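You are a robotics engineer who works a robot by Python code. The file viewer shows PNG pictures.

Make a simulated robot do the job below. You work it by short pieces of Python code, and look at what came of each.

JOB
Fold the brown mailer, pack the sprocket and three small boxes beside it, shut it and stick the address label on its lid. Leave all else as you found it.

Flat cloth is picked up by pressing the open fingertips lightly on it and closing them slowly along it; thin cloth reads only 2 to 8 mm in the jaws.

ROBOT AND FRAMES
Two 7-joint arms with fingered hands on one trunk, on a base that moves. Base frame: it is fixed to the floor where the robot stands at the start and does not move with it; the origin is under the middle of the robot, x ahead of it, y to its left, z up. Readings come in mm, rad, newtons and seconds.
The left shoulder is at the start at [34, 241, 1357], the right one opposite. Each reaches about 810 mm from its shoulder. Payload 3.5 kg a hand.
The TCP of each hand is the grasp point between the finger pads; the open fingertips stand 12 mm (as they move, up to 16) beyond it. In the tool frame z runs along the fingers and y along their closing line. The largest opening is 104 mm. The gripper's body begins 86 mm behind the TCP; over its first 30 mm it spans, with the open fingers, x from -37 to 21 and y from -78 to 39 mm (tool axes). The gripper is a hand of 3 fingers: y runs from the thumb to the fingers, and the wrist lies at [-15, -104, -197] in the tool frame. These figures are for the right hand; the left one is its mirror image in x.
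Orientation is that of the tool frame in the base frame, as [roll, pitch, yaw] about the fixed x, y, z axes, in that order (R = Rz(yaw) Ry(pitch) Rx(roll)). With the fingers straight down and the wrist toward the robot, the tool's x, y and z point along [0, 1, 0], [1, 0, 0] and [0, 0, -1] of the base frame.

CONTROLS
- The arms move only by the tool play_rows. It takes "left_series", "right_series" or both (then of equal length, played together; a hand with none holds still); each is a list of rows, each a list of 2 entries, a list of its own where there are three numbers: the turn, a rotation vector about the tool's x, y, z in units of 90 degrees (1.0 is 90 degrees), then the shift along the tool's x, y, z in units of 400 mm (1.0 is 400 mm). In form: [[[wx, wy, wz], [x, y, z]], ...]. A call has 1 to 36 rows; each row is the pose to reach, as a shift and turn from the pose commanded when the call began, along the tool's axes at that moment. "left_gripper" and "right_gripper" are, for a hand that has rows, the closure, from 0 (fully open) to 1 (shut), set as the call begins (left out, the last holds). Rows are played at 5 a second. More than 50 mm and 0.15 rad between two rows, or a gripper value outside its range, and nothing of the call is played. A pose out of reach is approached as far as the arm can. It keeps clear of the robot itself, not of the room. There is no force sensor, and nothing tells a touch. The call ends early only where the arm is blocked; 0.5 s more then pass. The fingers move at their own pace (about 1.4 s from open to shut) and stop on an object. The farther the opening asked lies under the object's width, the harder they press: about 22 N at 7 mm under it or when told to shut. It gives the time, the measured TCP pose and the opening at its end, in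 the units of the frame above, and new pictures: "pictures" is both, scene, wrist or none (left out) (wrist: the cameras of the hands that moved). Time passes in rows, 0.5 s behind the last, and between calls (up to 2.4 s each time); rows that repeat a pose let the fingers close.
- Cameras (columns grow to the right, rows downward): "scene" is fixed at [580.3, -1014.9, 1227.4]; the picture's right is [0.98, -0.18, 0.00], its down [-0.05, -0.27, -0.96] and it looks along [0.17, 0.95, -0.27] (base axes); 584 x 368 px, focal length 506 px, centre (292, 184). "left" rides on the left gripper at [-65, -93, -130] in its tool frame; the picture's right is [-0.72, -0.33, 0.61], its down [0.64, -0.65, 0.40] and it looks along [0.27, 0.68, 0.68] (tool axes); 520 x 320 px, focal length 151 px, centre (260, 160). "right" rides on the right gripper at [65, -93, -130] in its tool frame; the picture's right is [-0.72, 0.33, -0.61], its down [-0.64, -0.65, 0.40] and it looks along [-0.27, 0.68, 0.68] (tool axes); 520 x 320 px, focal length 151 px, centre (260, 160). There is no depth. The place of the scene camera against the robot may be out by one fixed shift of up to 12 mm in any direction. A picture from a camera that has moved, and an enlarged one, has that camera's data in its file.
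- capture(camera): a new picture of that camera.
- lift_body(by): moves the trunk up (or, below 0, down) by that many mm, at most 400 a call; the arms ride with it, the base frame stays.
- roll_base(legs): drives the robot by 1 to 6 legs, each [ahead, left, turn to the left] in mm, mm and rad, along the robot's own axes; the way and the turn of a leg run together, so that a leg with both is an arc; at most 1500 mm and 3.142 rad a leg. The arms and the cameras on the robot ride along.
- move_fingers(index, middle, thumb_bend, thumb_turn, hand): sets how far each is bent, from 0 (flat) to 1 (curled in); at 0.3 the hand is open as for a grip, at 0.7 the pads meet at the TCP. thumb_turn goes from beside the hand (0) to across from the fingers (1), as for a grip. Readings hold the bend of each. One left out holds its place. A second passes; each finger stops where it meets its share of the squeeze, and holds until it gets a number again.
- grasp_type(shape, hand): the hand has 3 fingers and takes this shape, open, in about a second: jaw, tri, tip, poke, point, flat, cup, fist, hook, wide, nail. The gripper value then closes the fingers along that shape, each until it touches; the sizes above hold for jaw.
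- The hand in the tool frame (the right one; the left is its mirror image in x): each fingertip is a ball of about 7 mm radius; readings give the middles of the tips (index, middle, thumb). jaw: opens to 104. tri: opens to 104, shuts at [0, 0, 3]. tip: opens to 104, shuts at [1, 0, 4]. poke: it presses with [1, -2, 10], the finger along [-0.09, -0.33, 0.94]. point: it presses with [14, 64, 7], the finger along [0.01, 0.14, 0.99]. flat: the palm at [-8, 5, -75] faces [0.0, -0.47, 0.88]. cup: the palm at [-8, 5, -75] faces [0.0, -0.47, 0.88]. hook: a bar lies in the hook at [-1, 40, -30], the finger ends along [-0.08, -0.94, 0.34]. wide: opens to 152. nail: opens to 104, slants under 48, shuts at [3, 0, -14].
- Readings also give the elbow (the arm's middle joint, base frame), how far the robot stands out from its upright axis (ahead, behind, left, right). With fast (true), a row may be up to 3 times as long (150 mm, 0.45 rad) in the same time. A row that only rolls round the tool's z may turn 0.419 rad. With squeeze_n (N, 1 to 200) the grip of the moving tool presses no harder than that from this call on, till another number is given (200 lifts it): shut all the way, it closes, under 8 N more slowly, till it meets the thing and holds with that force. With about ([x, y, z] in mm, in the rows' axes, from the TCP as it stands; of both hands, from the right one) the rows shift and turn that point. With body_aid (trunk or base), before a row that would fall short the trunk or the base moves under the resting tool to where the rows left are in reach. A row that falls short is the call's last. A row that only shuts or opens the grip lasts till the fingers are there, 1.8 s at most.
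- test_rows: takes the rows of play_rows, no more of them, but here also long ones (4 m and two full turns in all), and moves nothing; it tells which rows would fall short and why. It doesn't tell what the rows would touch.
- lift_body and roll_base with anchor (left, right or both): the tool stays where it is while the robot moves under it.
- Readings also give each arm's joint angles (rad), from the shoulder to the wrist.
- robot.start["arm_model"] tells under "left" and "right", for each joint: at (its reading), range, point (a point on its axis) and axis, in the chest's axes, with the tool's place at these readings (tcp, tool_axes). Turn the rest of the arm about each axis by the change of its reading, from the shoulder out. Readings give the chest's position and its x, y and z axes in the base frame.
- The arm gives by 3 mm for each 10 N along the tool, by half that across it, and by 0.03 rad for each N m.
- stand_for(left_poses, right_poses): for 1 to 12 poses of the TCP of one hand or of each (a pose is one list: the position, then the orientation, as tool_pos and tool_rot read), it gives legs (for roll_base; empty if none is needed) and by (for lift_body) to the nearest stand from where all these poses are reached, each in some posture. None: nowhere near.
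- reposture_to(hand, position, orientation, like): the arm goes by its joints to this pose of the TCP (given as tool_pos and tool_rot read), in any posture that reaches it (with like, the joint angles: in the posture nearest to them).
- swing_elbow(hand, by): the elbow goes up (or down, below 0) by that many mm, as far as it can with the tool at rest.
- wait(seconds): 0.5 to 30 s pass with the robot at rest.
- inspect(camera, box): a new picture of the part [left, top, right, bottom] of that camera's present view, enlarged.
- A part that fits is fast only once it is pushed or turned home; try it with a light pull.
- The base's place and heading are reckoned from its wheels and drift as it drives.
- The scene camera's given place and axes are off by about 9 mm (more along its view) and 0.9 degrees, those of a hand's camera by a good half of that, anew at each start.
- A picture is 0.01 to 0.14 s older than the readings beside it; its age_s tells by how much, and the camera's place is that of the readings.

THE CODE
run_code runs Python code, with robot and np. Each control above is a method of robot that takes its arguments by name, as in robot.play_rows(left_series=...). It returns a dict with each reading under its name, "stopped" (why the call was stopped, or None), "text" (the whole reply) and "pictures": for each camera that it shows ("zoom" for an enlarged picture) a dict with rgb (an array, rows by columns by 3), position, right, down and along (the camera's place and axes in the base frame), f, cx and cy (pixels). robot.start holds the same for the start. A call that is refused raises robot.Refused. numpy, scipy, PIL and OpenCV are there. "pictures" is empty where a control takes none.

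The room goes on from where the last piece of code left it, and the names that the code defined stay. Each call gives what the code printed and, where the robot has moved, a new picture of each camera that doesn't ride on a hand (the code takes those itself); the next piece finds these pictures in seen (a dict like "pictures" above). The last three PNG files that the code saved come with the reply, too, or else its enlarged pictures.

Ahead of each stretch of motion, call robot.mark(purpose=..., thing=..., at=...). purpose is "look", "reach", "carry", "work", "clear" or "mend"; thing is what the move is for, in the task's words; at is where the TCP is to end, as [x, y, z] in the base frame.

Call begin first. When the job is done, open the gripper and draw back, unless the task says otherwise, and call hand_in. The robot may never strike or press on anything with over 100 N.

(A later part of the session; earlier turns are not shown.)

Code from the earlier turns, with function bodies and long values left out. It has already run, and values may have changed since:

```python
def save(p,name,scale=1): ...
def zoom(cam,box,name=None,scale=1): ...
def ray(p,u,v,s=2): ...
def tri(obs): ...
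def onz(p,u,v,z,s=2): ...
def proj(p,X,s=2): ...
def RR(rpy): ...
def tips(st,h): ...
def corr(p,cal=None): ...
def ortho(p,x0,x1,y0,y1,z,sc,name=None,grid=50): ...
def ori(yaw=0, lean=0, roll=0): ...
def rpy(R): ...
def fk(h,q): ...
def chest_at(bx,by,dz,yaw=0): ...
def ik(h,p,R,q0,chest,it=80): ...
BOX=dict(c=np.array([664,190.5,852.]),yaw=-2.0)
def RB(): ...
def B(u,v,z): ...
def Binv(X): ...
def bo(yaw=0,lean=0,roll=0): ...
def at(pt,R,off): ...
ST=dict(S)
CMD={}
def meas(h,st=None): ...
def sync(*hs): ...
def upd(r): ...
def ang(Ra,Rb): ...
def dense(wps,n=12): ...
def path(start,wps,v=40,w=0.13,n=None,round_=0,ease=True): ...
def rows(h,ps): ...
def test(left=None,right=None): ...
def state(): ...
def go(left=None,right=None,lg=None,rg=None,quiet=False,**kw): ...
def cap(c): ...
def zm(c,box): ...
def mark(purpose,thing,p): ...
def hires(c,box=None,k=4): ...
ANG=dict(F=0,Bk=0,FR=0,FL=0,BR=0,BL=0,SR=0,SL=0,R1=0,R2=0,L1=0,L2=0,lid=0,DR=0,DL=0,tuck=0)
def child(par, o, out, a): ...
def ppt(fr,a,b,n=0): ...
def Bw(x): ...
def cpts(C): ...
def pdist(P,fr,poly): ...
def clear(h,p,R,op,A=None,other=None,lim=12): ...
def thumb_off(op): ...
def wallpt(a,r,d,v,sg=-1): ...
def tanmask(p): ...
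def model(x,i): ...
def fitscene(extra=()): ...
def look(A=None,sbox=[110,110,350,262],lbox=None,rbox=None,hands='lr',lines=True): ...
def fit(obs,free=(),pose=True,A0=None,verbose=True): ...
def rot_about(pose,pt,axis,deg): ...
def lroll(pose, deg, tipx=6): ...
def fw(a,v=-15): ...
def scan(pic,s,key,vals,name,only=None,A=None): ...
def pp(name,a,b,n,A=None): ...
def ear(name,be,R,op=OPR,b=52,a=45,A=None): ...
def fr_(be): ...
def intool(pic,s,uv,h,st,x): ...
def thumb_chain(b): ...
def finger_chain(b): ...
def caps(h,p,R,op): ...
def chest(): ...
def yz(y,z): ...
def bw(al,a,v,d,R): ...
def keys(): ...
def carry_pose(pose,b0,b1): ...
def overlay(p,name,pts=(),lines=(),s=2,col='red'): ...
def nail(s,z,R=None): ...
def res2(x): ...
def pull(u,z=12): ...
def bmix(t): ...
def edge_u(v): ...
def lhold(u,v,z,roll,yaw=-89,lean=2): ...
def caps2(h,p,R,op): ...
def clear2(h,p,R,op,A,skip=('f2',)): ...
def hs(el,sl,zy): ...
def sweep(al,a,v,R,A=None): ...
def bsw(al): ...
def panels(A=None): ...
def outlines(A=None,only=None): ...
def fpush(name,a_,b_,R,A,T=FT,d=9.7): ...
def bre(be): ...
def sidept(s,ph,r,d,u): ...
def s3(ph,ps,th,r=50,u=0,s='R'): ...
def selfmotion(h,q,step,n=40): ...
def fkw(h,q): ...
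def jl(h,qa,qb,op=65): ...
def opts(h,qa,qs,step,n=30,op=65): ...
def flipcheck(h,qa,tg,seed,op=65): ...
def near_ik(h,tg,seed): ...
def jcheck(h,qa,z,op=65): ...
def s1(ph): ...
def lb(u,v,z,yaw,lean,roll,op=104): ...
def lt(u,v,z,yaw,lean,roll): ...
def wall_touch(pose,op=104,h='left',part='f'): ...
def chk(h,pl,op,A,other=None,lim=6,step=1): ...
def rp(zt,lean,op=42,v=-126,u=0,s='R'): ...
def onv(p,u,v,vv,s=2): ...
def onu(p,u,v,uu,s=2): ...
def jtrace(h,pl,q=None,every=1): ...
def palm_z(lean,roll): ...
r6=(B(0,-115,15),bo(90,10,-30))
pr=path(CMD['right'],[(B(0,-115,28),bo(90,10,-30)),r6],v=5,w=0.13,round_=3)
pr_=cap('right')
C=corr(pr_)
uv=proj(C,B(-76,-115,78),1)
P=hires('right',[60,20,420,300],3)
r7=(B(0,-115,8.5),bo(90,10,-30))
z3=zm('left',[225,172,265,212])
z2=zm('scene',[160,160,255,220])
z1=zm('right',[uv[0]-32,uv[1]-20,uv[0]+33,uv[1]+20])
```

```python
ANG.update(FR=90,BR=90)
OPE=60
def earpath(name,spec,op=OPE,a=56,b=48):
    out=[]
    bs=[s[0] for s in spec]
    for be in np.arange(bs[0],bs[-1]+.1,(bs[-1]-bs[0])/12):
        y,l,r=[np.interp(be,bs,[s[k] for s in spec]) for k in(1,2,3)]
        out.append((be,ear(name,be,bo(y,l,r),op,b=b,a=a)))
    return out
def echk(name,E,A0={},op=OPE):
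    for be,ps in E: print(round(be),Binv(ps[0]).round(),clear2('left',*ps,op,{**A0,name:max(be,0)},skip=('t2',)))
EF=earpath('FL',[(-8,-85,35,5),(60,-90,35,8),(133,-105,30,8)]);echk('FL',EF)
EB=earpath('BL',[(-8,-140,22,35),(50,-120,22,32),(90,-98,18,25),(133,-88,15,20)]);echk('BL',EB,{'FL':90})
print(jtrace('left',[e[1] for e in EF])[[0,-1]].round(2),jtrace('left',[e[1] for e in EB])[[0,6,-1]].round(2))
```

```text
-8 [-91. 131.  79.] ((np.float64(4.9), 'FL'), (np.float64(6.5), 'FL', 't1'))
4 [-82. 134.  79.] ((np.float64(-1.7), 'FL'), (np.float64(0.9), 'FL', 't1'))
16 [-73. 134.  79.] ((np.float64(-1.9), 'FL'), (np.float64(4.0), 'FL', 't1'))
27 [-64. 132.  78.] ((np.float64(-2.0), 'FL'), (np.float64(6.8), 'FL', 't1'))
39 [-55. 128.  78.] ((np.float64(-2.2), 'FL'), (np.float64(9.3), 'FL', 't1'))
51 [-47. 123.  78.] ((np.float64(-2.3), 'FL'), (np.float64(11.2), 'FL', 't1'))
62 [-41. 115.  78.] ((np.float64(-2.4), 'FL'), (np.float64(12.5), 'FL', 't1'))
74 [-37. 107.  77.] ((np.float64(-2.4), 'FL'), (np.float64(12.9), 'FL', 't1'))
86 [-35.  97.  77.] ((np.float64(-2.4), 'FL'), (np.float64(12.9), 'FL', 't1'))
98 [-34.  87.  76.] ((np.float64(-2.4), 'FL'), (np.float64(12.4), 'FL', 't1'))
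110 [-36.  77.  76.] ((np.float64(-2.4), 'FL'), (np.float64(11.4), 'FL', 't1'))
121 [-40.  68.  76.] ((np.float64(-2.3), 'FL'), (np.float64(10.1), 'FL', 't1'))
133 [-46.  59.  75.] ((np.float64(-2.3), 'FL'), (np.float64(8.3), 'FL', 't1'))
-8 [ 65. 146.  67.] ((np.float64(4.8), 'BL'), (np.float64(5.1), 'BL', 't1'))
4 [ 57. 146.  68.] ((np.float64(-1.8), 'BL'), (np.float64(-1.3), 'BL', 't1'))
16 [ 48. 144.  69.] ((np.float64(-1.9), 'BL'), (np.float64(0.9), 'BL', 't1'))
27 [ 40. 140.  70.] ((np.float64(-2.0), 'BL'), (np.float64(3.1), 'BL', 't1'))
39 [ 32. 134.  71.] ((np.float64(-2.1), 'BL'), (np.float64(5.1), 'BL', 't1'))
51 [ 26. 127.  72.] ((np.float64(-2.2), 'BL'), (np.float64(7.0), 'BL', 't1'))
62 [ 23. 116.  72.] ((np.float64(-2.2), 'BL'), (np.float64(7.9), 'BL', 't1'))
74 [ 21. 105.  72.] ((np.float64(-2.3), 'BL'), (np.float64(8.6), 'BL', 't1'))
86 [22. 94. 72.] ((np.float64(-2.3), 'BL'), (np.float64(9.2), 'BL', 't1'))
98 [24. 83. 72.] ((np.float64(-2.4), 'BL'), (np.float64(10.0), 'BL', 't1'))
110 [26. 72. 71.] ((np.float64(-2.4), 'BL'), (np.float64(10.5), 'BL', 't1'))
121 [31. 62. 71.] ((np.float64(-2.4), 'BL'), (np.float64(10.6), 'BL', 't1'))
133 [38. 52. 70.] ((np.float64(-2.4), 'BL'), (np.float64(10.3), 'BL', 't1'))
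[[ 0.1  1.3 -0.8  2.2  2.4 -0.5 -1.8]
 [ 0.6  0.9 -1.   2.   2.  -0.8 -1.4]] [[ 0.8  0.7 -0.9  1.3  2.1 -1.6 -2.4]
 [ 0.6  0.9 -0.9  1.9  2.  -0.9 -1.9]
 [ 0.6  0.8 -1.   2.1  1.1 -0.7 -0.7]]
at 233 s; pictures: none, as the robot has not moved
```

```python
def tp(u,v,z,yaw,lean,roll,op=OPE): return at(B(u,v,z),bo(yaw,lean,roll),thumb_off(op))
p0=CMD['left']
back=rot_about(p0,tips(ST,'left')[2],[0,0,1],-5)
apF=path(p0,[(back[0]+[-2,0,62],back[1]),tp(-55,135,98,-105,30,12),tp(-100,168,92,-88,35,6),EF[0][1]],round_=4)
foF=path(EF[0][1],[e[1] for e in EF[1:]],v=18,ease=False)
apB=path(EF[-1][1],[tp(-25,128,52,-108,30,12),tp(15,190,56,-122,26,25),tp(72,214,54,-138,22,35),tp(101,203,50,-140,22,35),EB[0][1]],round_=3,v=35)
foB=path(EB[0][1],[e[1] for e in EB[1:]],v=18,ease=False)
oth=('right',*meas('right'),10)
print(len(apF),len(foF),len(apB),len(foB))
chk('left',apF[:3],100,{},other=oth,lim=7);print();chk('left',apF[3:],OPE+10,{},other=oth,lim=7);print()
chk('left',apB,OPE,{'FL':92},other=oth,lim=7);print()
chk('left',foF[-2:]+foB[-2:],OPE,{'FL':133,'BL':133},other=oth,lim=7)
test(left=apF+foF+apB+foB)
```

```text
10 7 10 9
0 [-60.  21.  40.] {'F': ('f', 1)}

6 [-91. 131.  79.] {'FL': ('t2', 5)}

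0 [-43.  74.  75.] {'FL': ('t2', -8)}
8 [ 67. 162.  66.] {'BL': ('t2', 6)}
9 [ 65. 146.  67.] {'BL': ('t2', 5)}

1 [-46.  59.  75.] {'FL': ('t2', -2)}
3 [38. 52. 70.] {'BL': ('t2', -2)}
every row is in reach
left fingertips at the last pose, as now bent (base frame): [[629.0, 196.0, 931.0], [645.0, 197.0, 936.0], [641.0, 311.0, 909.0]]
at 233 s; pictures: scene
```

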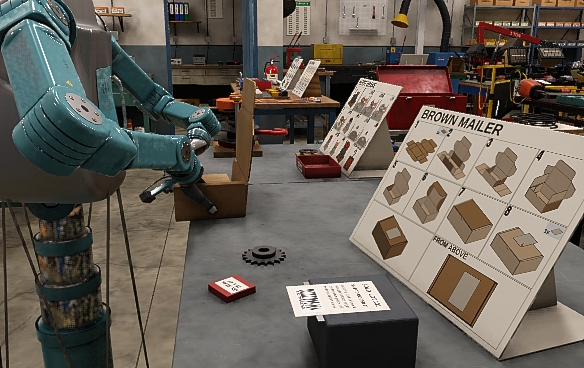

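```python
EF=earpath('FL',[(-10,-85,35,-3),(60,-90,35,5),(131,-105,30,8)],op=104,a=58);echk('FL',EF[:4]+EF[-1:],op=104)
apF=path(p0,[(back[0]+[-2,0,62],back[1]),tp(-55,140,100,-105,30,8,104),tp(-103,170,92,-88,35,-2,104),EF[0][1]],round_=4)
foF=path(EF[0][1],[e[1] for e in EF[1:]],v=17,ease=False)
chk('left',apF,104,{},other=oth,lim=5);chk('left',foF[-2:],104,{'FL':131},other=oth,lim=5)
test(left=apF+foF)
```

```text
-10 [-87. 113.  94.] ((np.float64(6.7), 'FL'), (np.float64(6.3), 'FL', 't1'))
2 [-79. 116.  94.] ((np.float64(-1.5), 'FL'), (np.float64(0.4), 'FL', 't1'))
14 [-71. 116.  93.] ((np.float64(-1.4), 'FL'), (np.float64(1.8), 'FL', 't1'))
25 [-62. 115.  93.] ((np.float64(-1.4), 'FL'), (np.float64(3.2), 'FL', 't1'))
131 [-51.  42.  88.] ((np.float64(-1.4), 'FL'), (np.float64(0.6), 'FL', 't1'))
0 [-60.  21.  41.] {'F': ('f', 3)}
1 [-51.  42.  88.] {'FL': ('t2', -1)}
every row is in reach
left fingertips at the last pose, as now bent (base frame): [[525.0, 193.0, 966.0], [542.0, 189.0, 967.0], [566.0, 289.0, 912.0]]
at 233 s; pictures: scene
```

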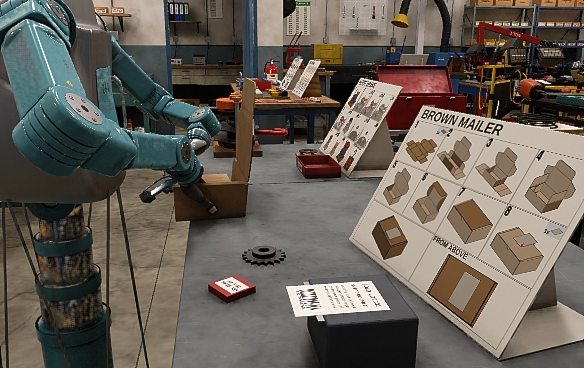

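```python
mark('work','brown mailer: front left ear',EF[-1][1][0])
go(left=apF+foF);print(ST['left_joint angles'])
P=look({'FL':131},hands='l',lines=True)
```

```text
left box [-51.1  41.7  87.7] err [ 0.  -0.7 -0.5] rot 0.3 open 98.9 tips [[-73.9, -6.6, 113.7], [-57.1, -12.1, 115.1], [-34.7, 89.4, 57.3]]
right box [   1.5 -115.4   20.3] err [ 1.5 -0.4 11.8] rot 0.7 open 12.8 tips [[-2.6, -107.1, 17.7], [11.0, -106.9, 25.5], [5.7, -125.5, 20.6]]
[0.691, 0.88, -1.133, 2.072, 1.927, -0.759, -1.335]
at 238 s; pictures: scene, c.png, a.png
```

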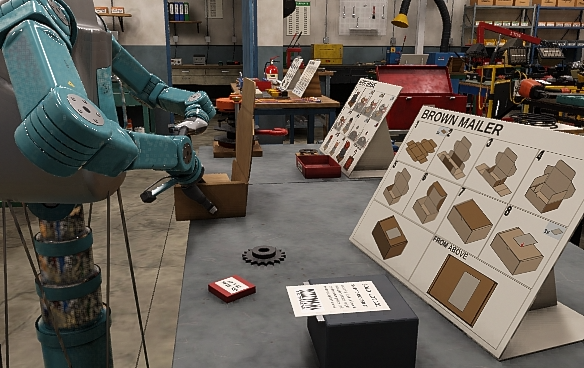

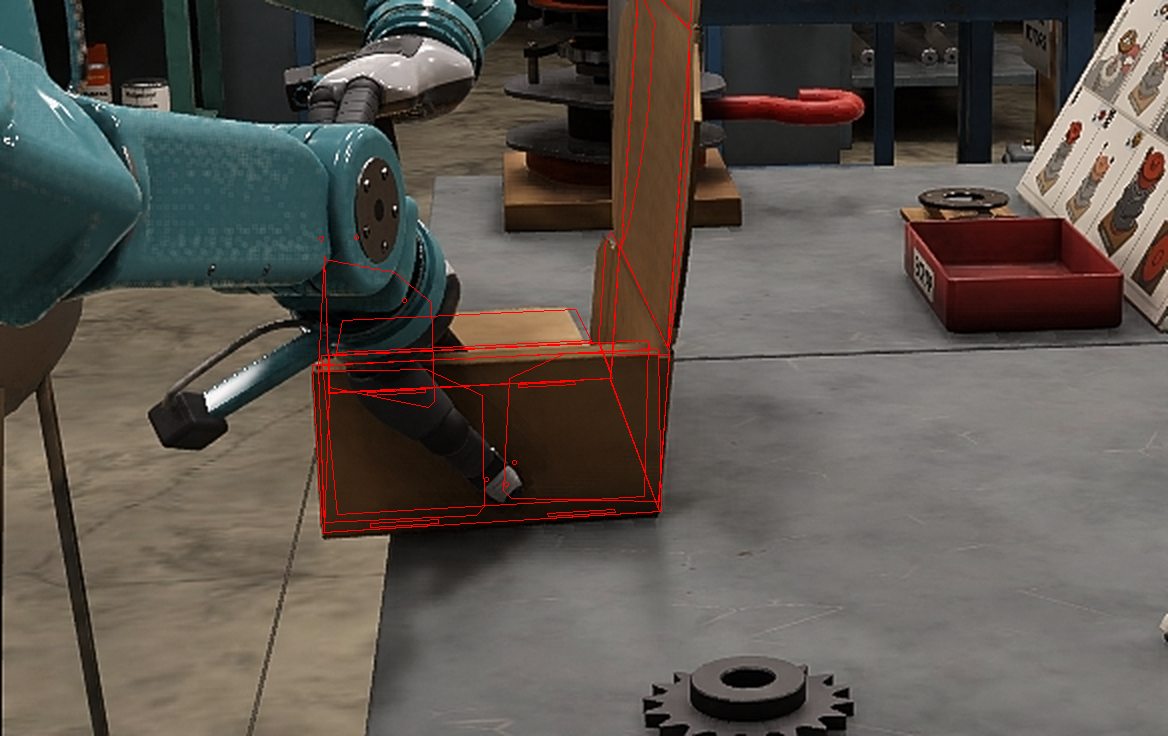

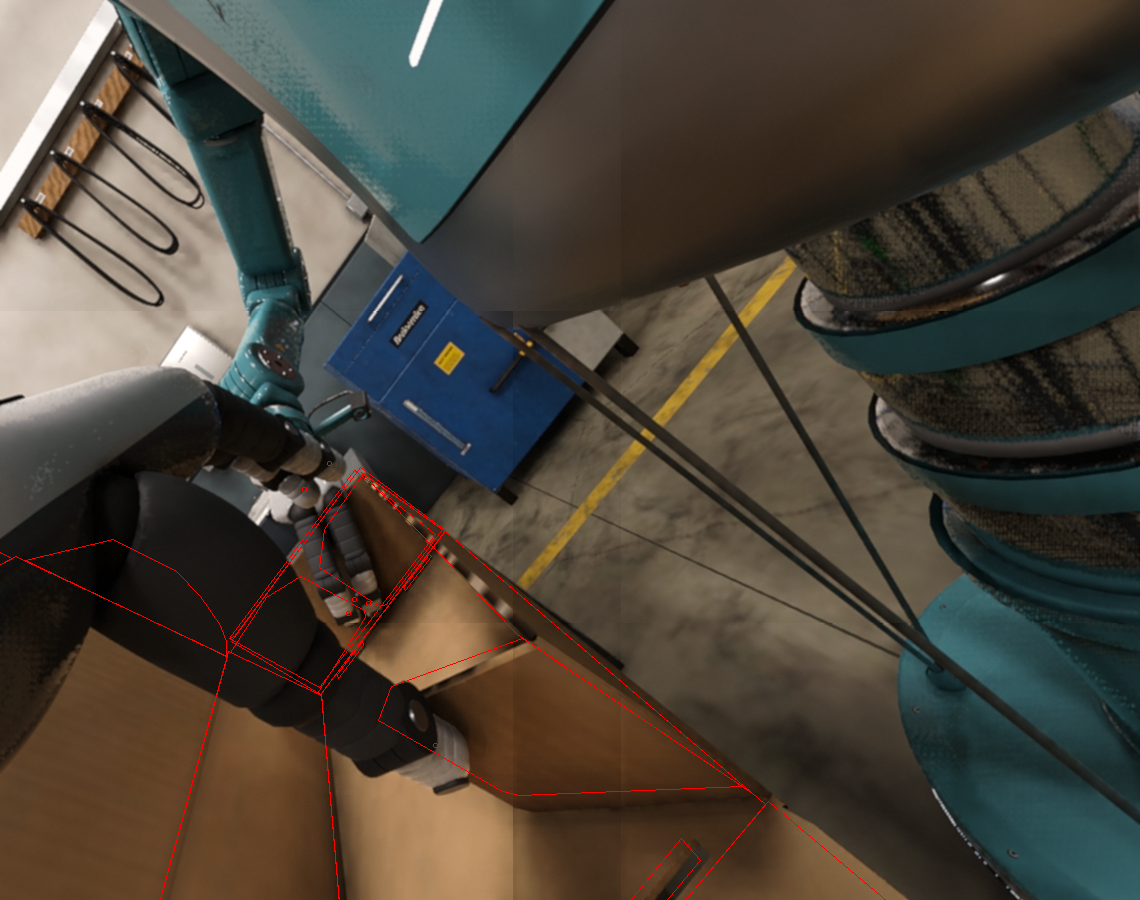

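```python
print(ST['left_fingertips'],ST['left_bend'])
obs=[(P['s'],2,'SR',0,-78,-2,(323,538)),(P['s'],2,'SR',0,78,-2,(660,516)),(P['s'],2,'L2',76,-71,0,(569,309)),
(P['l'],1,'FL',0,76,-1.5,(530,640)),(P['l'],1,'FL',69,4,-3,(533,811)),(P['l'],1,'F',77.5,114,-1.5,(358,474))]
fr=panels({'FL':120})['FL'][0];print(np.round(fr,2))
b0=dict(BOX);o=fit(obs,free=('FL','F'),A0={'FL':122})
overlay(corr(P['l']),'a.png',[],outlines(o),s=1)
```

```text
[[-5.9, 59.0, 2.8], [11.7, 59.4, 4.3], [-0.6, -58.8, 1.4]] [0.3, 0.3, 0.34, 0.97]
[[-77.  114.    0. ]
 [  0.9  -0.5  -0. ]
 [  0.   -0.    1. ]
 [ -0.5  -0.9   0. ]]
box [595.6 201.8 852.5] 1.94 {'FL': 128.9, 'F': 93.5} res [-0.8 -1.7  0.2 -1.7 -1.6  0.6 -1.8  0.8 -1.3  0.1  1.7 -0.1]
at 238 s; pictures: a.png
```

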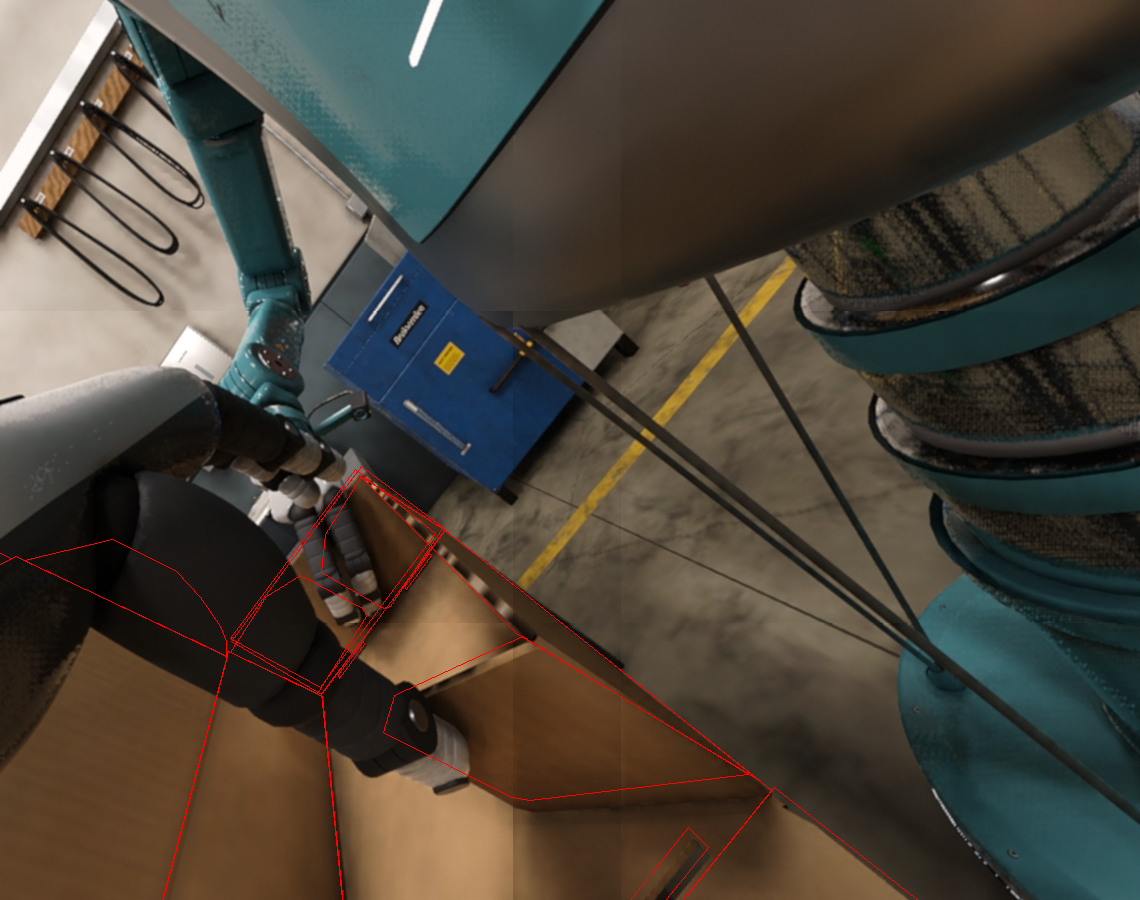

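```python
BOX.update(c=np.array([597.,201.7,852.5]),yaw=1.7);ANG.update(F=91,FL=88)
EB=earpath('BL',[(-9,-140,22,38),(50,-120,22,32),(90,-98,18,25),(133,-88,15,20)],a=50,b=56);echk('BL',EB[:3]+EB[-2:])
apB=path(CMD['left'],[tp(-25,128,56,-108,30,12),tp(15,190,58,-122,26,25),tp(72,216,56,-138,22,38),tp(101,205,52,-140,22,38),EB[0][1]],round_=3,v=35)
foB=path(EB[0][1],[e[1] for e in EB[1:]],v=18,ease=False)
chk('left',apB,OPE,{'FL':92},other=oth,lim=6);chk('left',foB[-2:],OPE,{'BL':133},other=oth,lim=6)
test(left=apB+foB)
```

```text
-9 [ 66. 155.  60.] ((np.float64(6.9), 'BL'), (np.float64(6.8), 'BL', 't1'))
3 [ 56. 155.  62.] ((np.float64(-1.7), 'BL'), (np.float64(-2.1), 'BL', 't1'))
15 [ 46. 152.  63.] ((np.float64(-1.9), 'BL'), (np.float64(0.4), 'BL', 't1'))
121 [24. 58. 66.] ((np.float64(-2.4), 'BL'), (np.float64(10.6), 'BL', 't1'))
133 [31. 47. 65.] ((np.float64(-2.4), 'BL'), (np.float64(10.3), 'BL', 't1'))
0 [-47.  59.  85.] {'FL': ('t1', 0)}
1 [-41.  91.  79.] {'FL': ('t2', -4)}
3 [-19. 145.  76.] {'FL': ('f', 5)}
1 [31. 47. 65.] {'BL': ('t2', -2)}
every row is in reach
left fingertips at the last pose, as now bent (base frame): [[622.0, 191.0, 926.0], [638.0, 192.0, 931.0], [630.0, 306.0, 900.0]]
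at 238 s; pictures: scene
```

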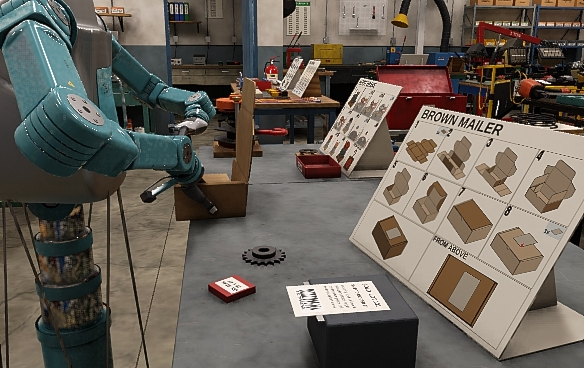

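```python
mark('work','brown mailer: back left ear',EB[-1][1][0])
go(left=apB+foB,lg=1-OPE/104);print(ST['left_joint angles'])
P=look({'BL':133},hands='l',lines=True)
```

```text
left box [33.7 46.7 65.1] err [ 2.5 -0.1  0.4] rot 0.2 open 59.2 tips [[27.6, 10.9, 68.0], [42.8, 9.5, 74.6], [36.1, 81.3, 53.4]]
right box [   0.1 -113.3   21. ] err [ 0.4  1.9 12.5] rot 0.8 open 12.7 tips [[-4.8, -104.0, 17.4], [10.3, -103.8, 26.6], [4.0, -122.2, 21.5]]
[0.684, 0.81, -1.11, 2.142, 1.019, -0.691, -0.602]
at 242 s; pictures: scene, c.png, a.png
```

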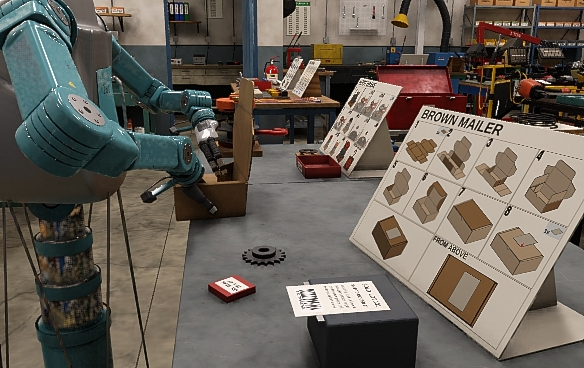

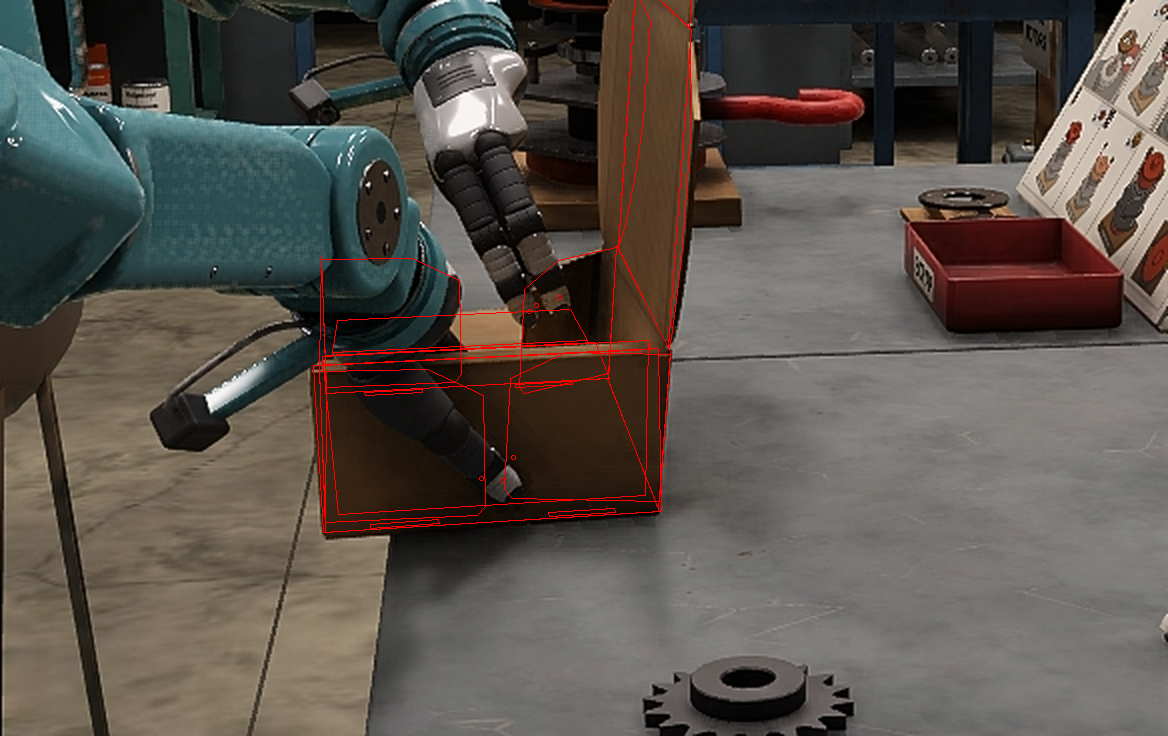

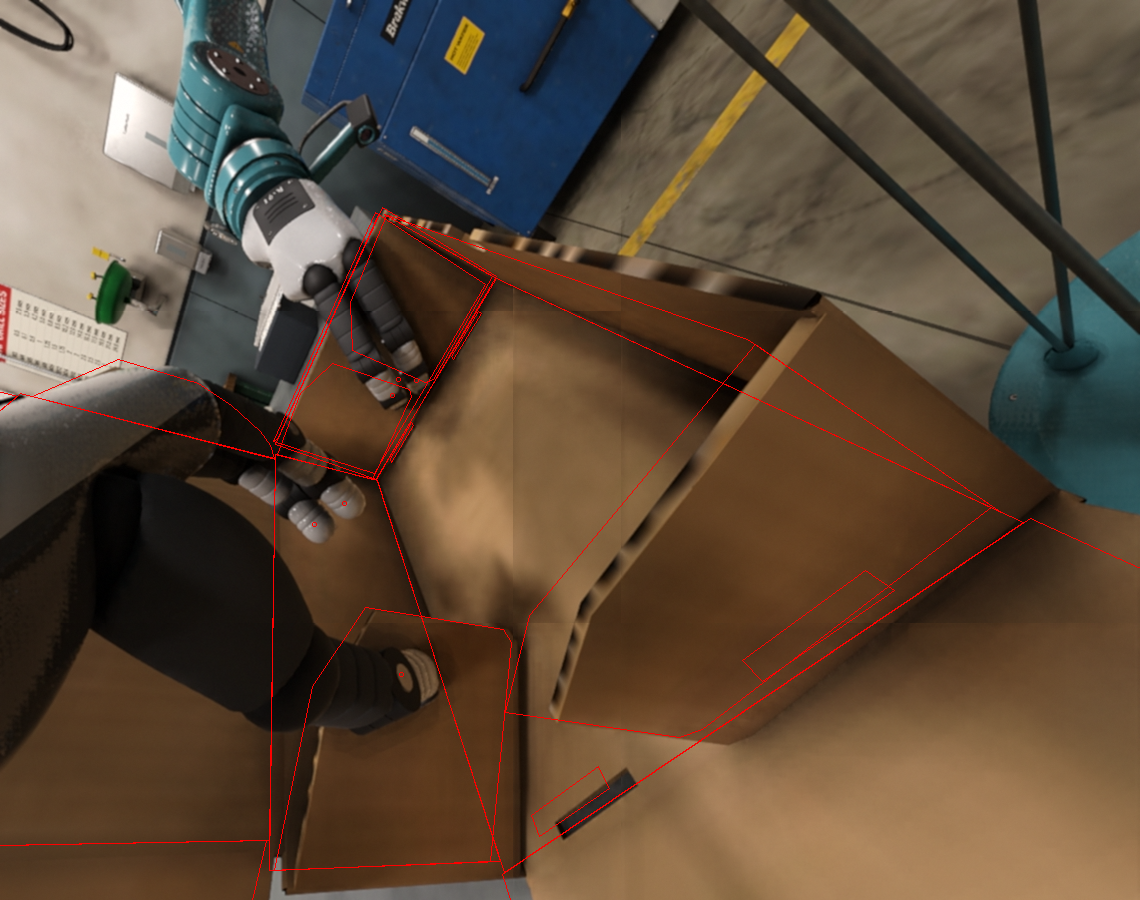

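```python
C=corr(P['l'])
for nm,uv in[('slot a',(557,825)),('slot b',(563,838)),('slot c',(637,782)),('slot d',(629,768)),('base FL',(1060,492)),('base BL',(527,878)),('base FR',(495,278)),('base BR',(378,478))]: print(nm,Binv(onz(C,*uv,852.5,1)).round(1))
print('FL top',Binv(onz(C,820,295,852.5+75,1)).round(1),'FL far bottom',Binv(onz(C,728,744,852.5+3,1)).round(1),'FL far top',Binv(onz(C,555,718,852.5+61,1)).round(1))
print('BL top',Binv(onz(C,287,893,852.5+74,1)).round(1),'BL far bottom',Binv(onz(C,512,630,852.5+9,1)).round(1),'BL far top',Binv(onz(C,372,608,852.5+67,1)).round(1))
print(Binv(C['position']))
```

```text
slot a [ 48.3 114.6   0. ]
slot b [ 48.2 117.9   0. ]
slot c [ 16.8 116.8   0. ]
slot d [ 16.7 113.3   0. ]
base FL [-83.5 116.3   0. ]
base BL [ 67.9 121.1   0. ]
base FR [ -76.8 -118.3    0. ]
base BR [  75.5 -115.3    0. ]
FL top [-82.7 115.1  75. ] FL far bottom [-10.9 121.3   3. ] FL far top [-13.3 123.4  61. ]
BL top [ 79.2 120.   74. ] BL far bottom [23.8 64.2  9. ] BL far top [25.1 68.  67. ]
[-65.6 161.  132.8]
at 242 s; pictures: none, as the robot has not moved
```

```python
pv=B(0,-117,0);BOX['yaw']=3.4;BOX['c']=pv+RB()@[0,119,0];ANG.update(BL=90,FL=84)
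g1=(B(26,114,50),bo(-90,4,20));g2=(B(25,114,39),bo(-90,4,20))
pl=path(CMD['left'],[g1],v=25)
chk('left',pl[-2:]+[g2],20,{},other=oth,lim=5)
test(left=pl+[g2])
mark('reach','brown mailer: back left ear',g1[0])
go(left=pl,lg=1-30/104,quiet=True)
go(left=[g1],lg=1)
mark('work','brown mailer: back wall upright',g2[0])
go(left=path(g1,[g2],n=3))
z2=zm('scene',[160,160,255,220]);save(z2,'b.png',2.5)
P=hires('left',[190,40,400,260],4);save(P,'a.png',1.4)
```

```text
0 [ 28. 102.  52.] {'BL': ('t2', -5)}
every row is in reach
left fingertips at the last pose, as now bent (base frame): [[610.0, 282.0, 887.0], [626.0, 282.0, 893.0], [611.0, 355.0, 885.0]]
left box [ 26.7 114.2  49.3] err [ 0.7  0.2 -0.7] rot 0.4 open 0.2 tips [[22.3, 109.7, 43.9], [37.5, 108.2, 49.7], [27.8, 121.7, 46.2]]
right box [   0.4 -115.3   20.9] err [ 0.5  1.9 12.4] rot 0.8 open 12.7 tips [[-4.3, -105.9, 17.3], [10.7, -106.1, 26.5], [3.9, -124.3, 21.4]]
left box [ 24.2 111.5  42. ] err [-0.6 -2.5  3. ] rot 0.4 open 0.2 tips [[20.2, 109.0, 36.2], [35.4, 107.3, 42.5], [25.3, 119.0, 38.8]]
right box [   0.3 -115.3   20.8] err [ 0.4  1.9 12.3] rot 0.8 open 12.7 tips [[-4.4, -105.8, 17.2], [10.7, -106.2, 26.4], [3.8, -124.3, 21.3]]
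at 246 s; pictures: scene, b.png, a.png
```

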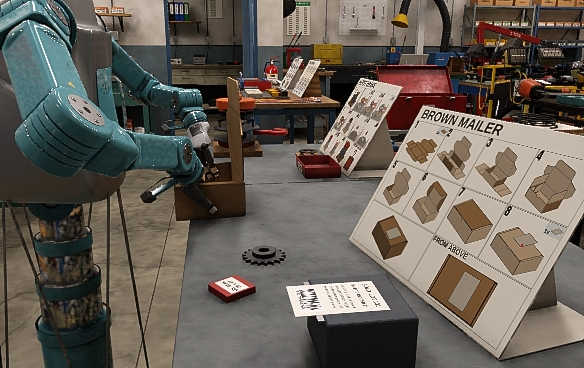

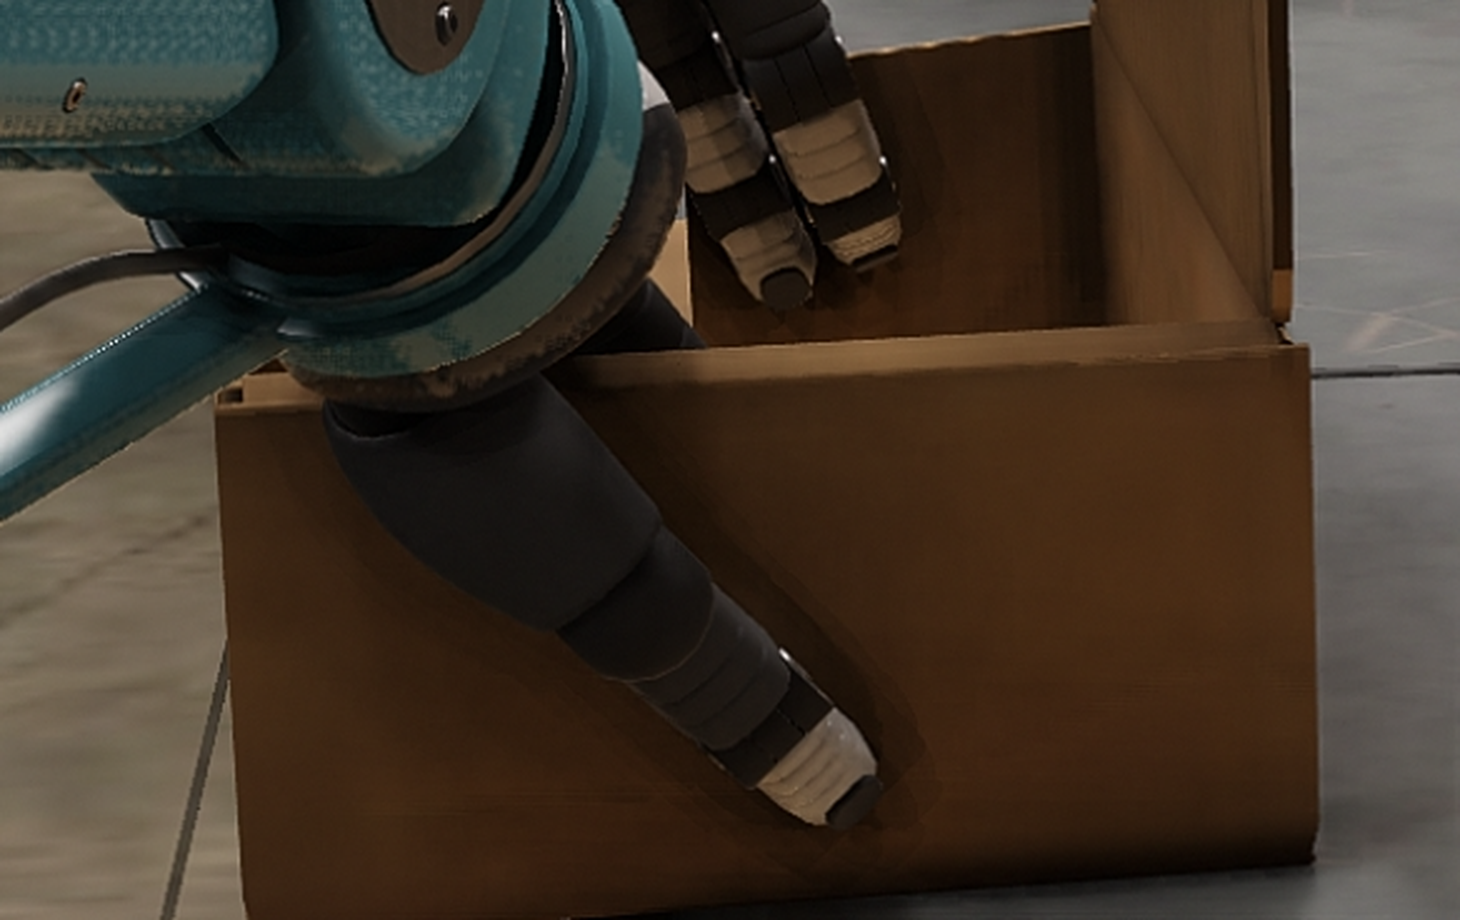

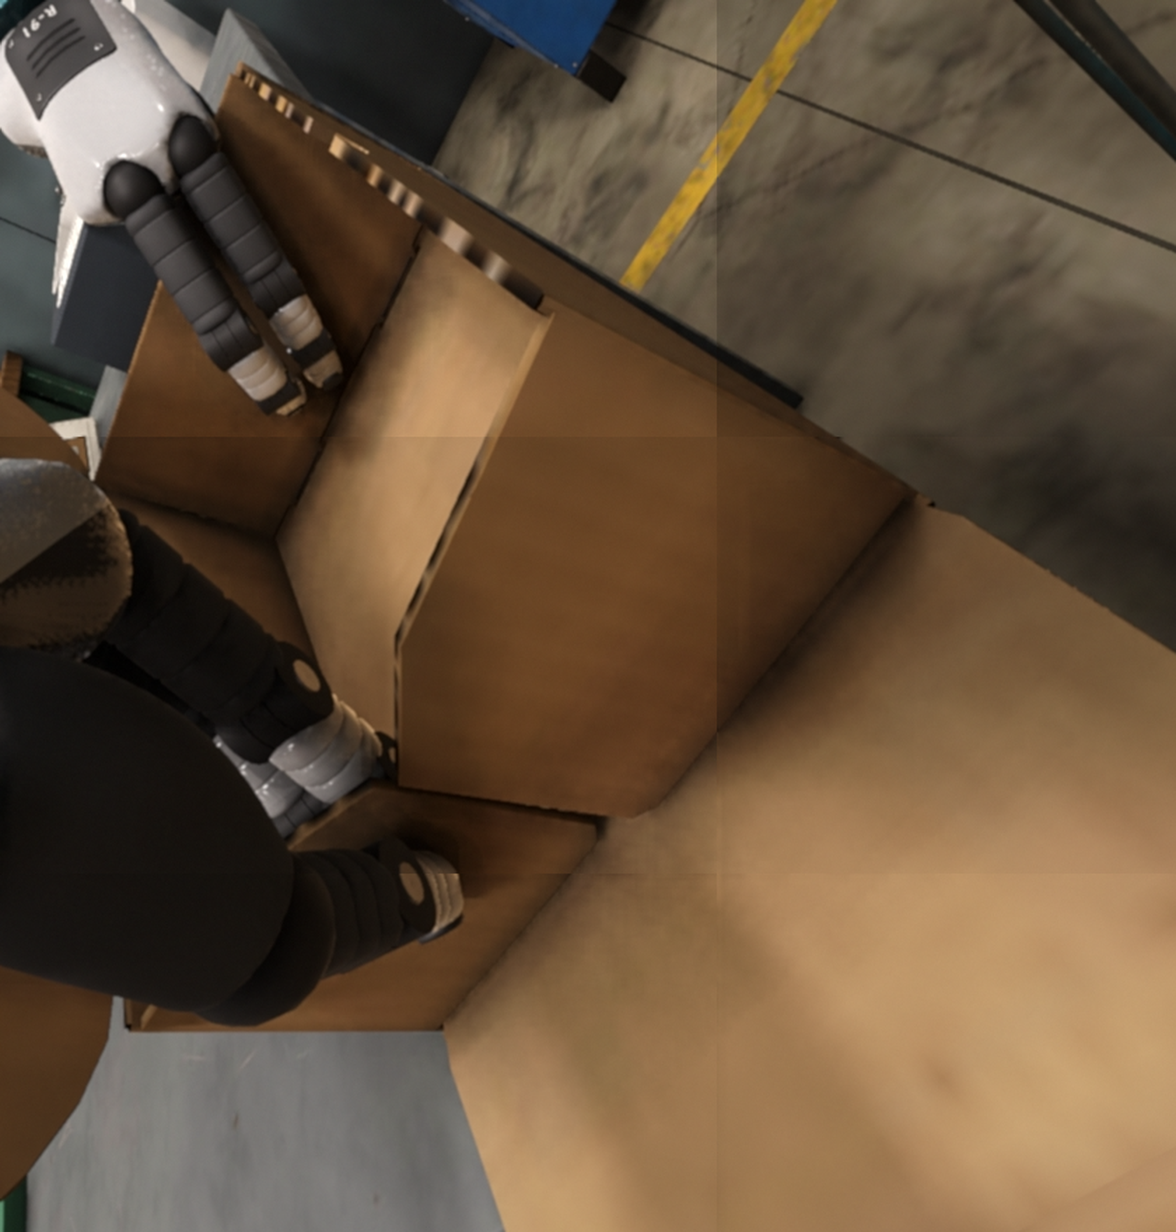

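```python
C=corr(cap('left'));u_=proj(C,B(-41,-111,0),1);u2=proj(C,B(41,-111,0),1);print(u_,u2,Binv(C['position']))
z3=zm('left',[u_[0]-20,u_[1]-20,u_[0]+20,u_[1]+20]);save(z3,'c.png',2.5)
z2=zm('left',[u2[0]-20,u2[1]-20,u2[0]+20,u2[1]+20]);save(z2,'b.png',2.5)
z1=zm('right',[uv[0]-32,uv[1]-20,uv[0]+33,uv[1]+20]);save(z1,'a.png',2.5)
```

```text
[261.   89.8] [244.8 124. ] [-77.8 208.  127.9]
Traceback (most recent call last):
  File "code117", line 4, in <module>
    z1=zm('right',[uv[0]-32,uv[1]-20,uv[0]+33,uv[1]+20]);save(z1,'a.png',2.5)
  File "code12", line 83, in zm
    p=dict(robot.inspect(camera=c,box=[int(b) for b in box])['pictures']['zoom']);p['cam']=c;return p
           ~~~~~~~~~~~~~^^^^^^^^^^^^^^^^^^^^^^^^^^^^^^^^^^^^
Refused: 458 is not a number from 0 to 320
at 246 s; pictures: c.png, b.png
```

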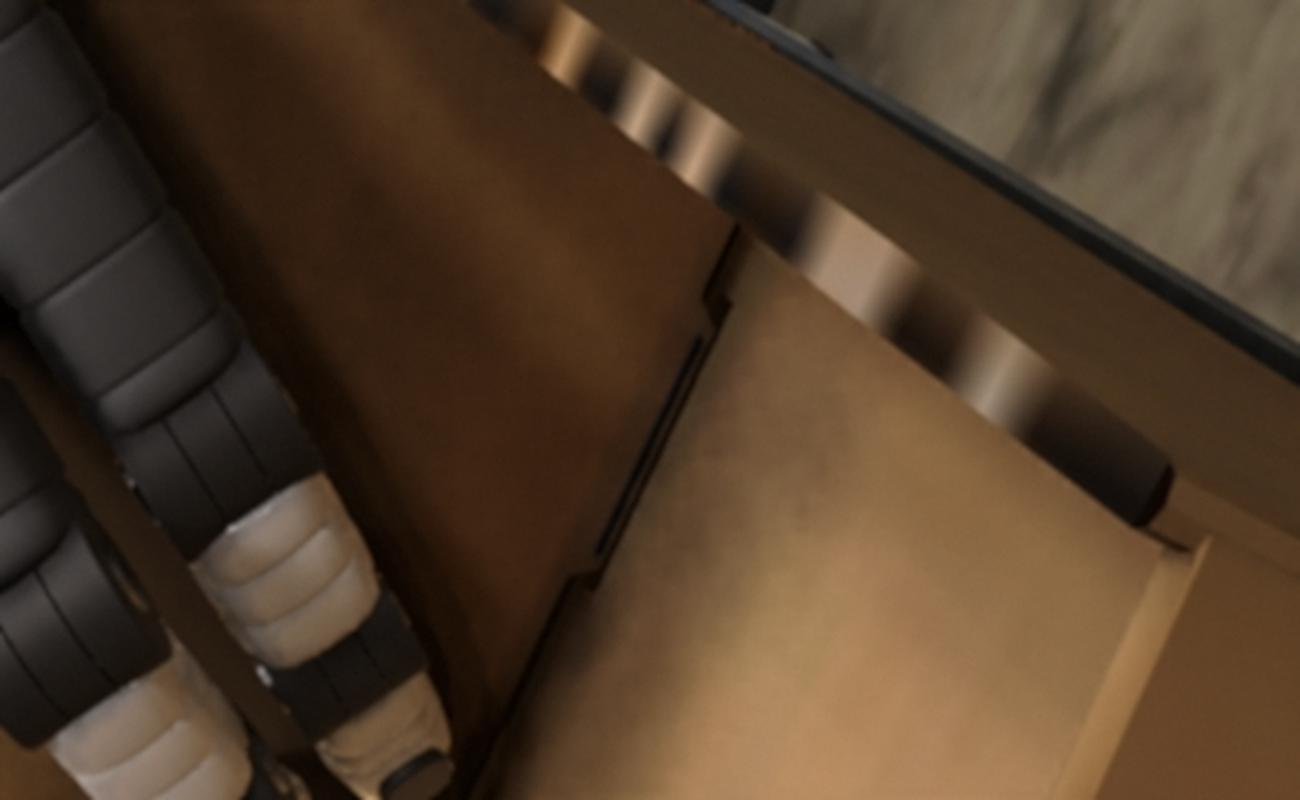

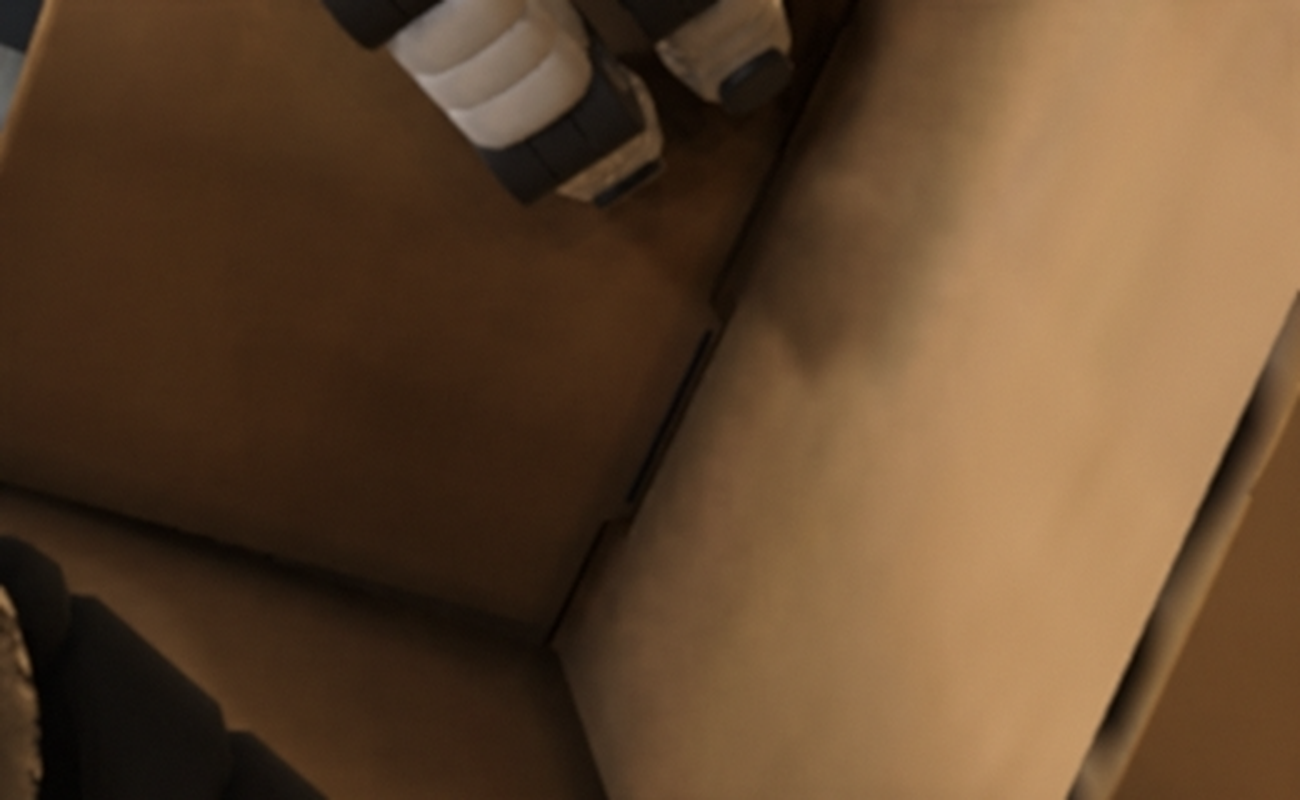

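```python
z1=zm('right',[263,92,328,132]);save(z1,'a.png',2.5)
z2=zm('scene',[225,172,255,191]);save(z2,'b.png',2)
```

```text
at 246 s; pictures: a.png, b.png
```

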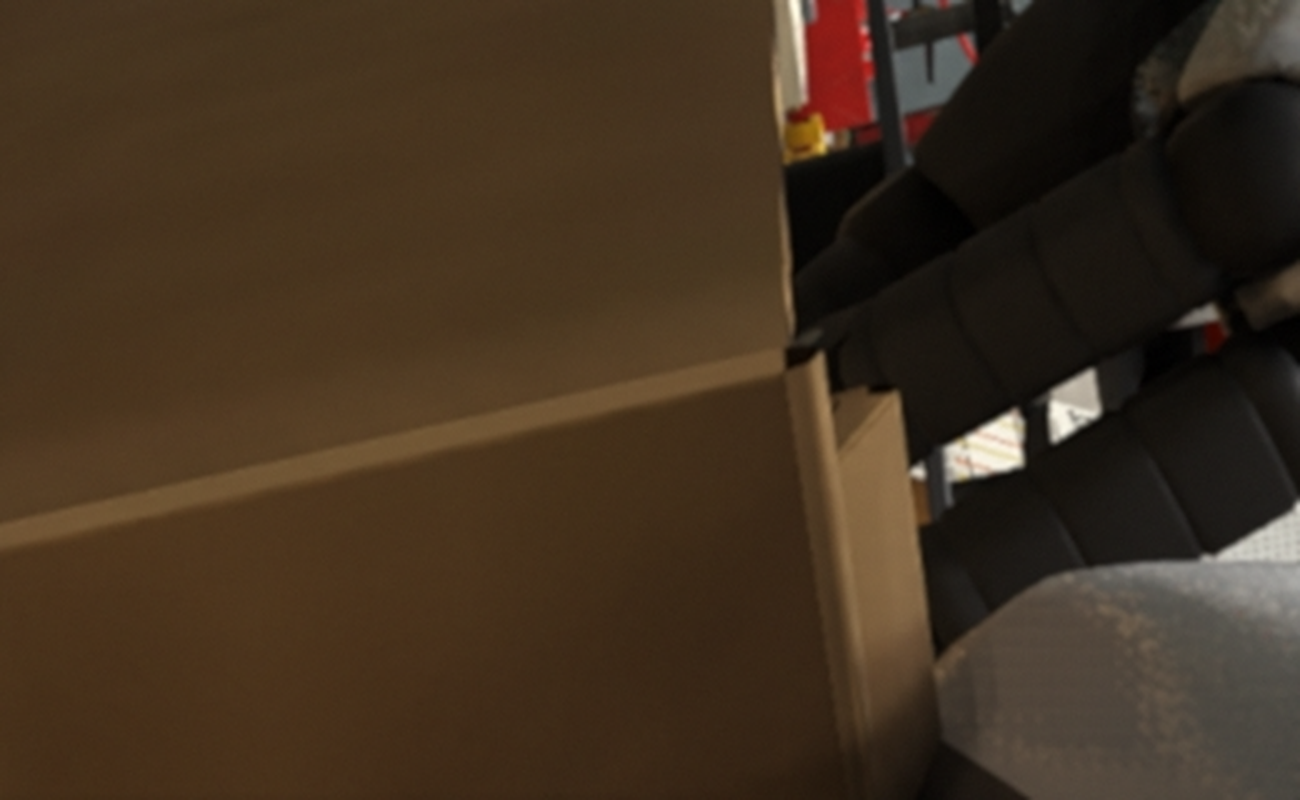

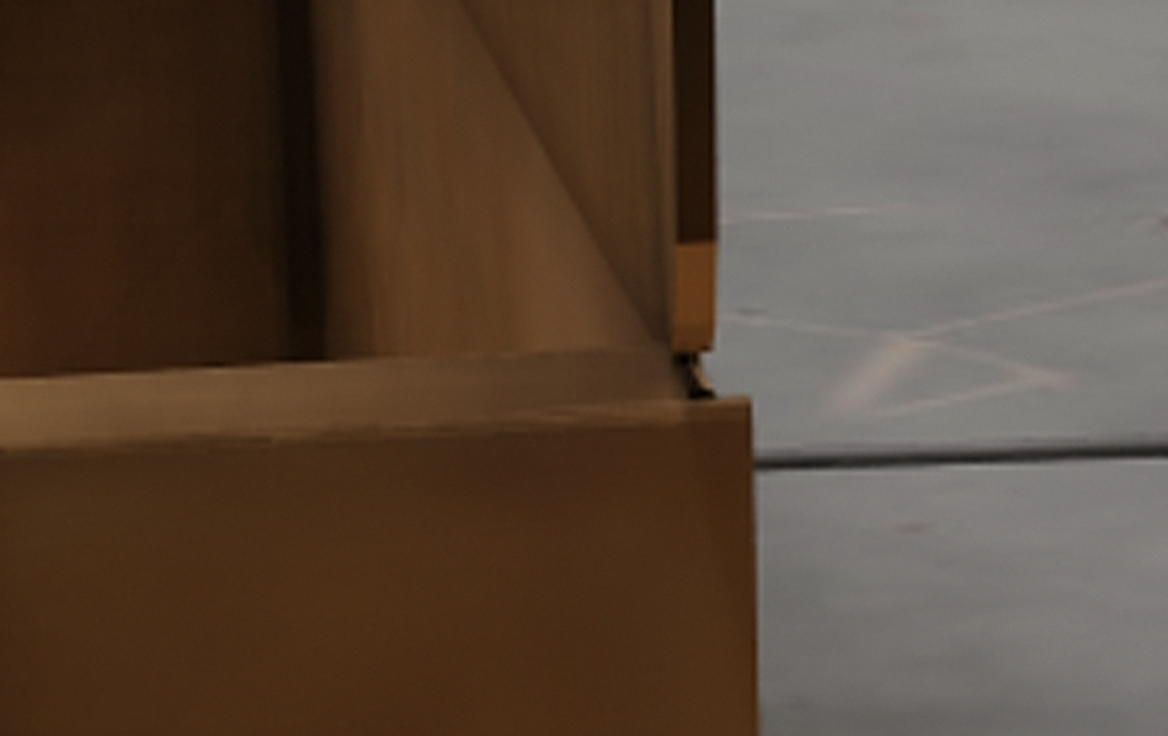

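```python
mark('work','brown mailer: press the right fold home',CMD['right'][0])
go(right=[CMD['right']],rg=1-22/104)
z1=zm('right',[263,92,328,132]);save(z1,'a.png',2.5)
z3=zm('left',[u_[0]-20,u_[1]-20,u_[0]+20,u_[1]+20]);save(z3,'c.png',2.5)
z2=zm('scene',[160,160,255,220]);save(z2,'b.png',2.5)
```

```text
left box [ 24.3 111.4  42. ] err [-0.5 -2.6  3. ] rot 0.6 open 0.2 tips [[20.4, 106.7, 37.3], [35.5, 107.2, 42.5], [25.4, 118.9, 38.8]]
right box [  -1.6 -114.7   17.6] err [-1.5  2.3  9.1] rot 1.2 open 21.1 tips [[-5.7, -99.3, 14.3], [9.2, -99.3, 23.3], [1.0, -130.2, 14.6]]
at 247 s; pictures: scene, a.png, c.png, b.png
```

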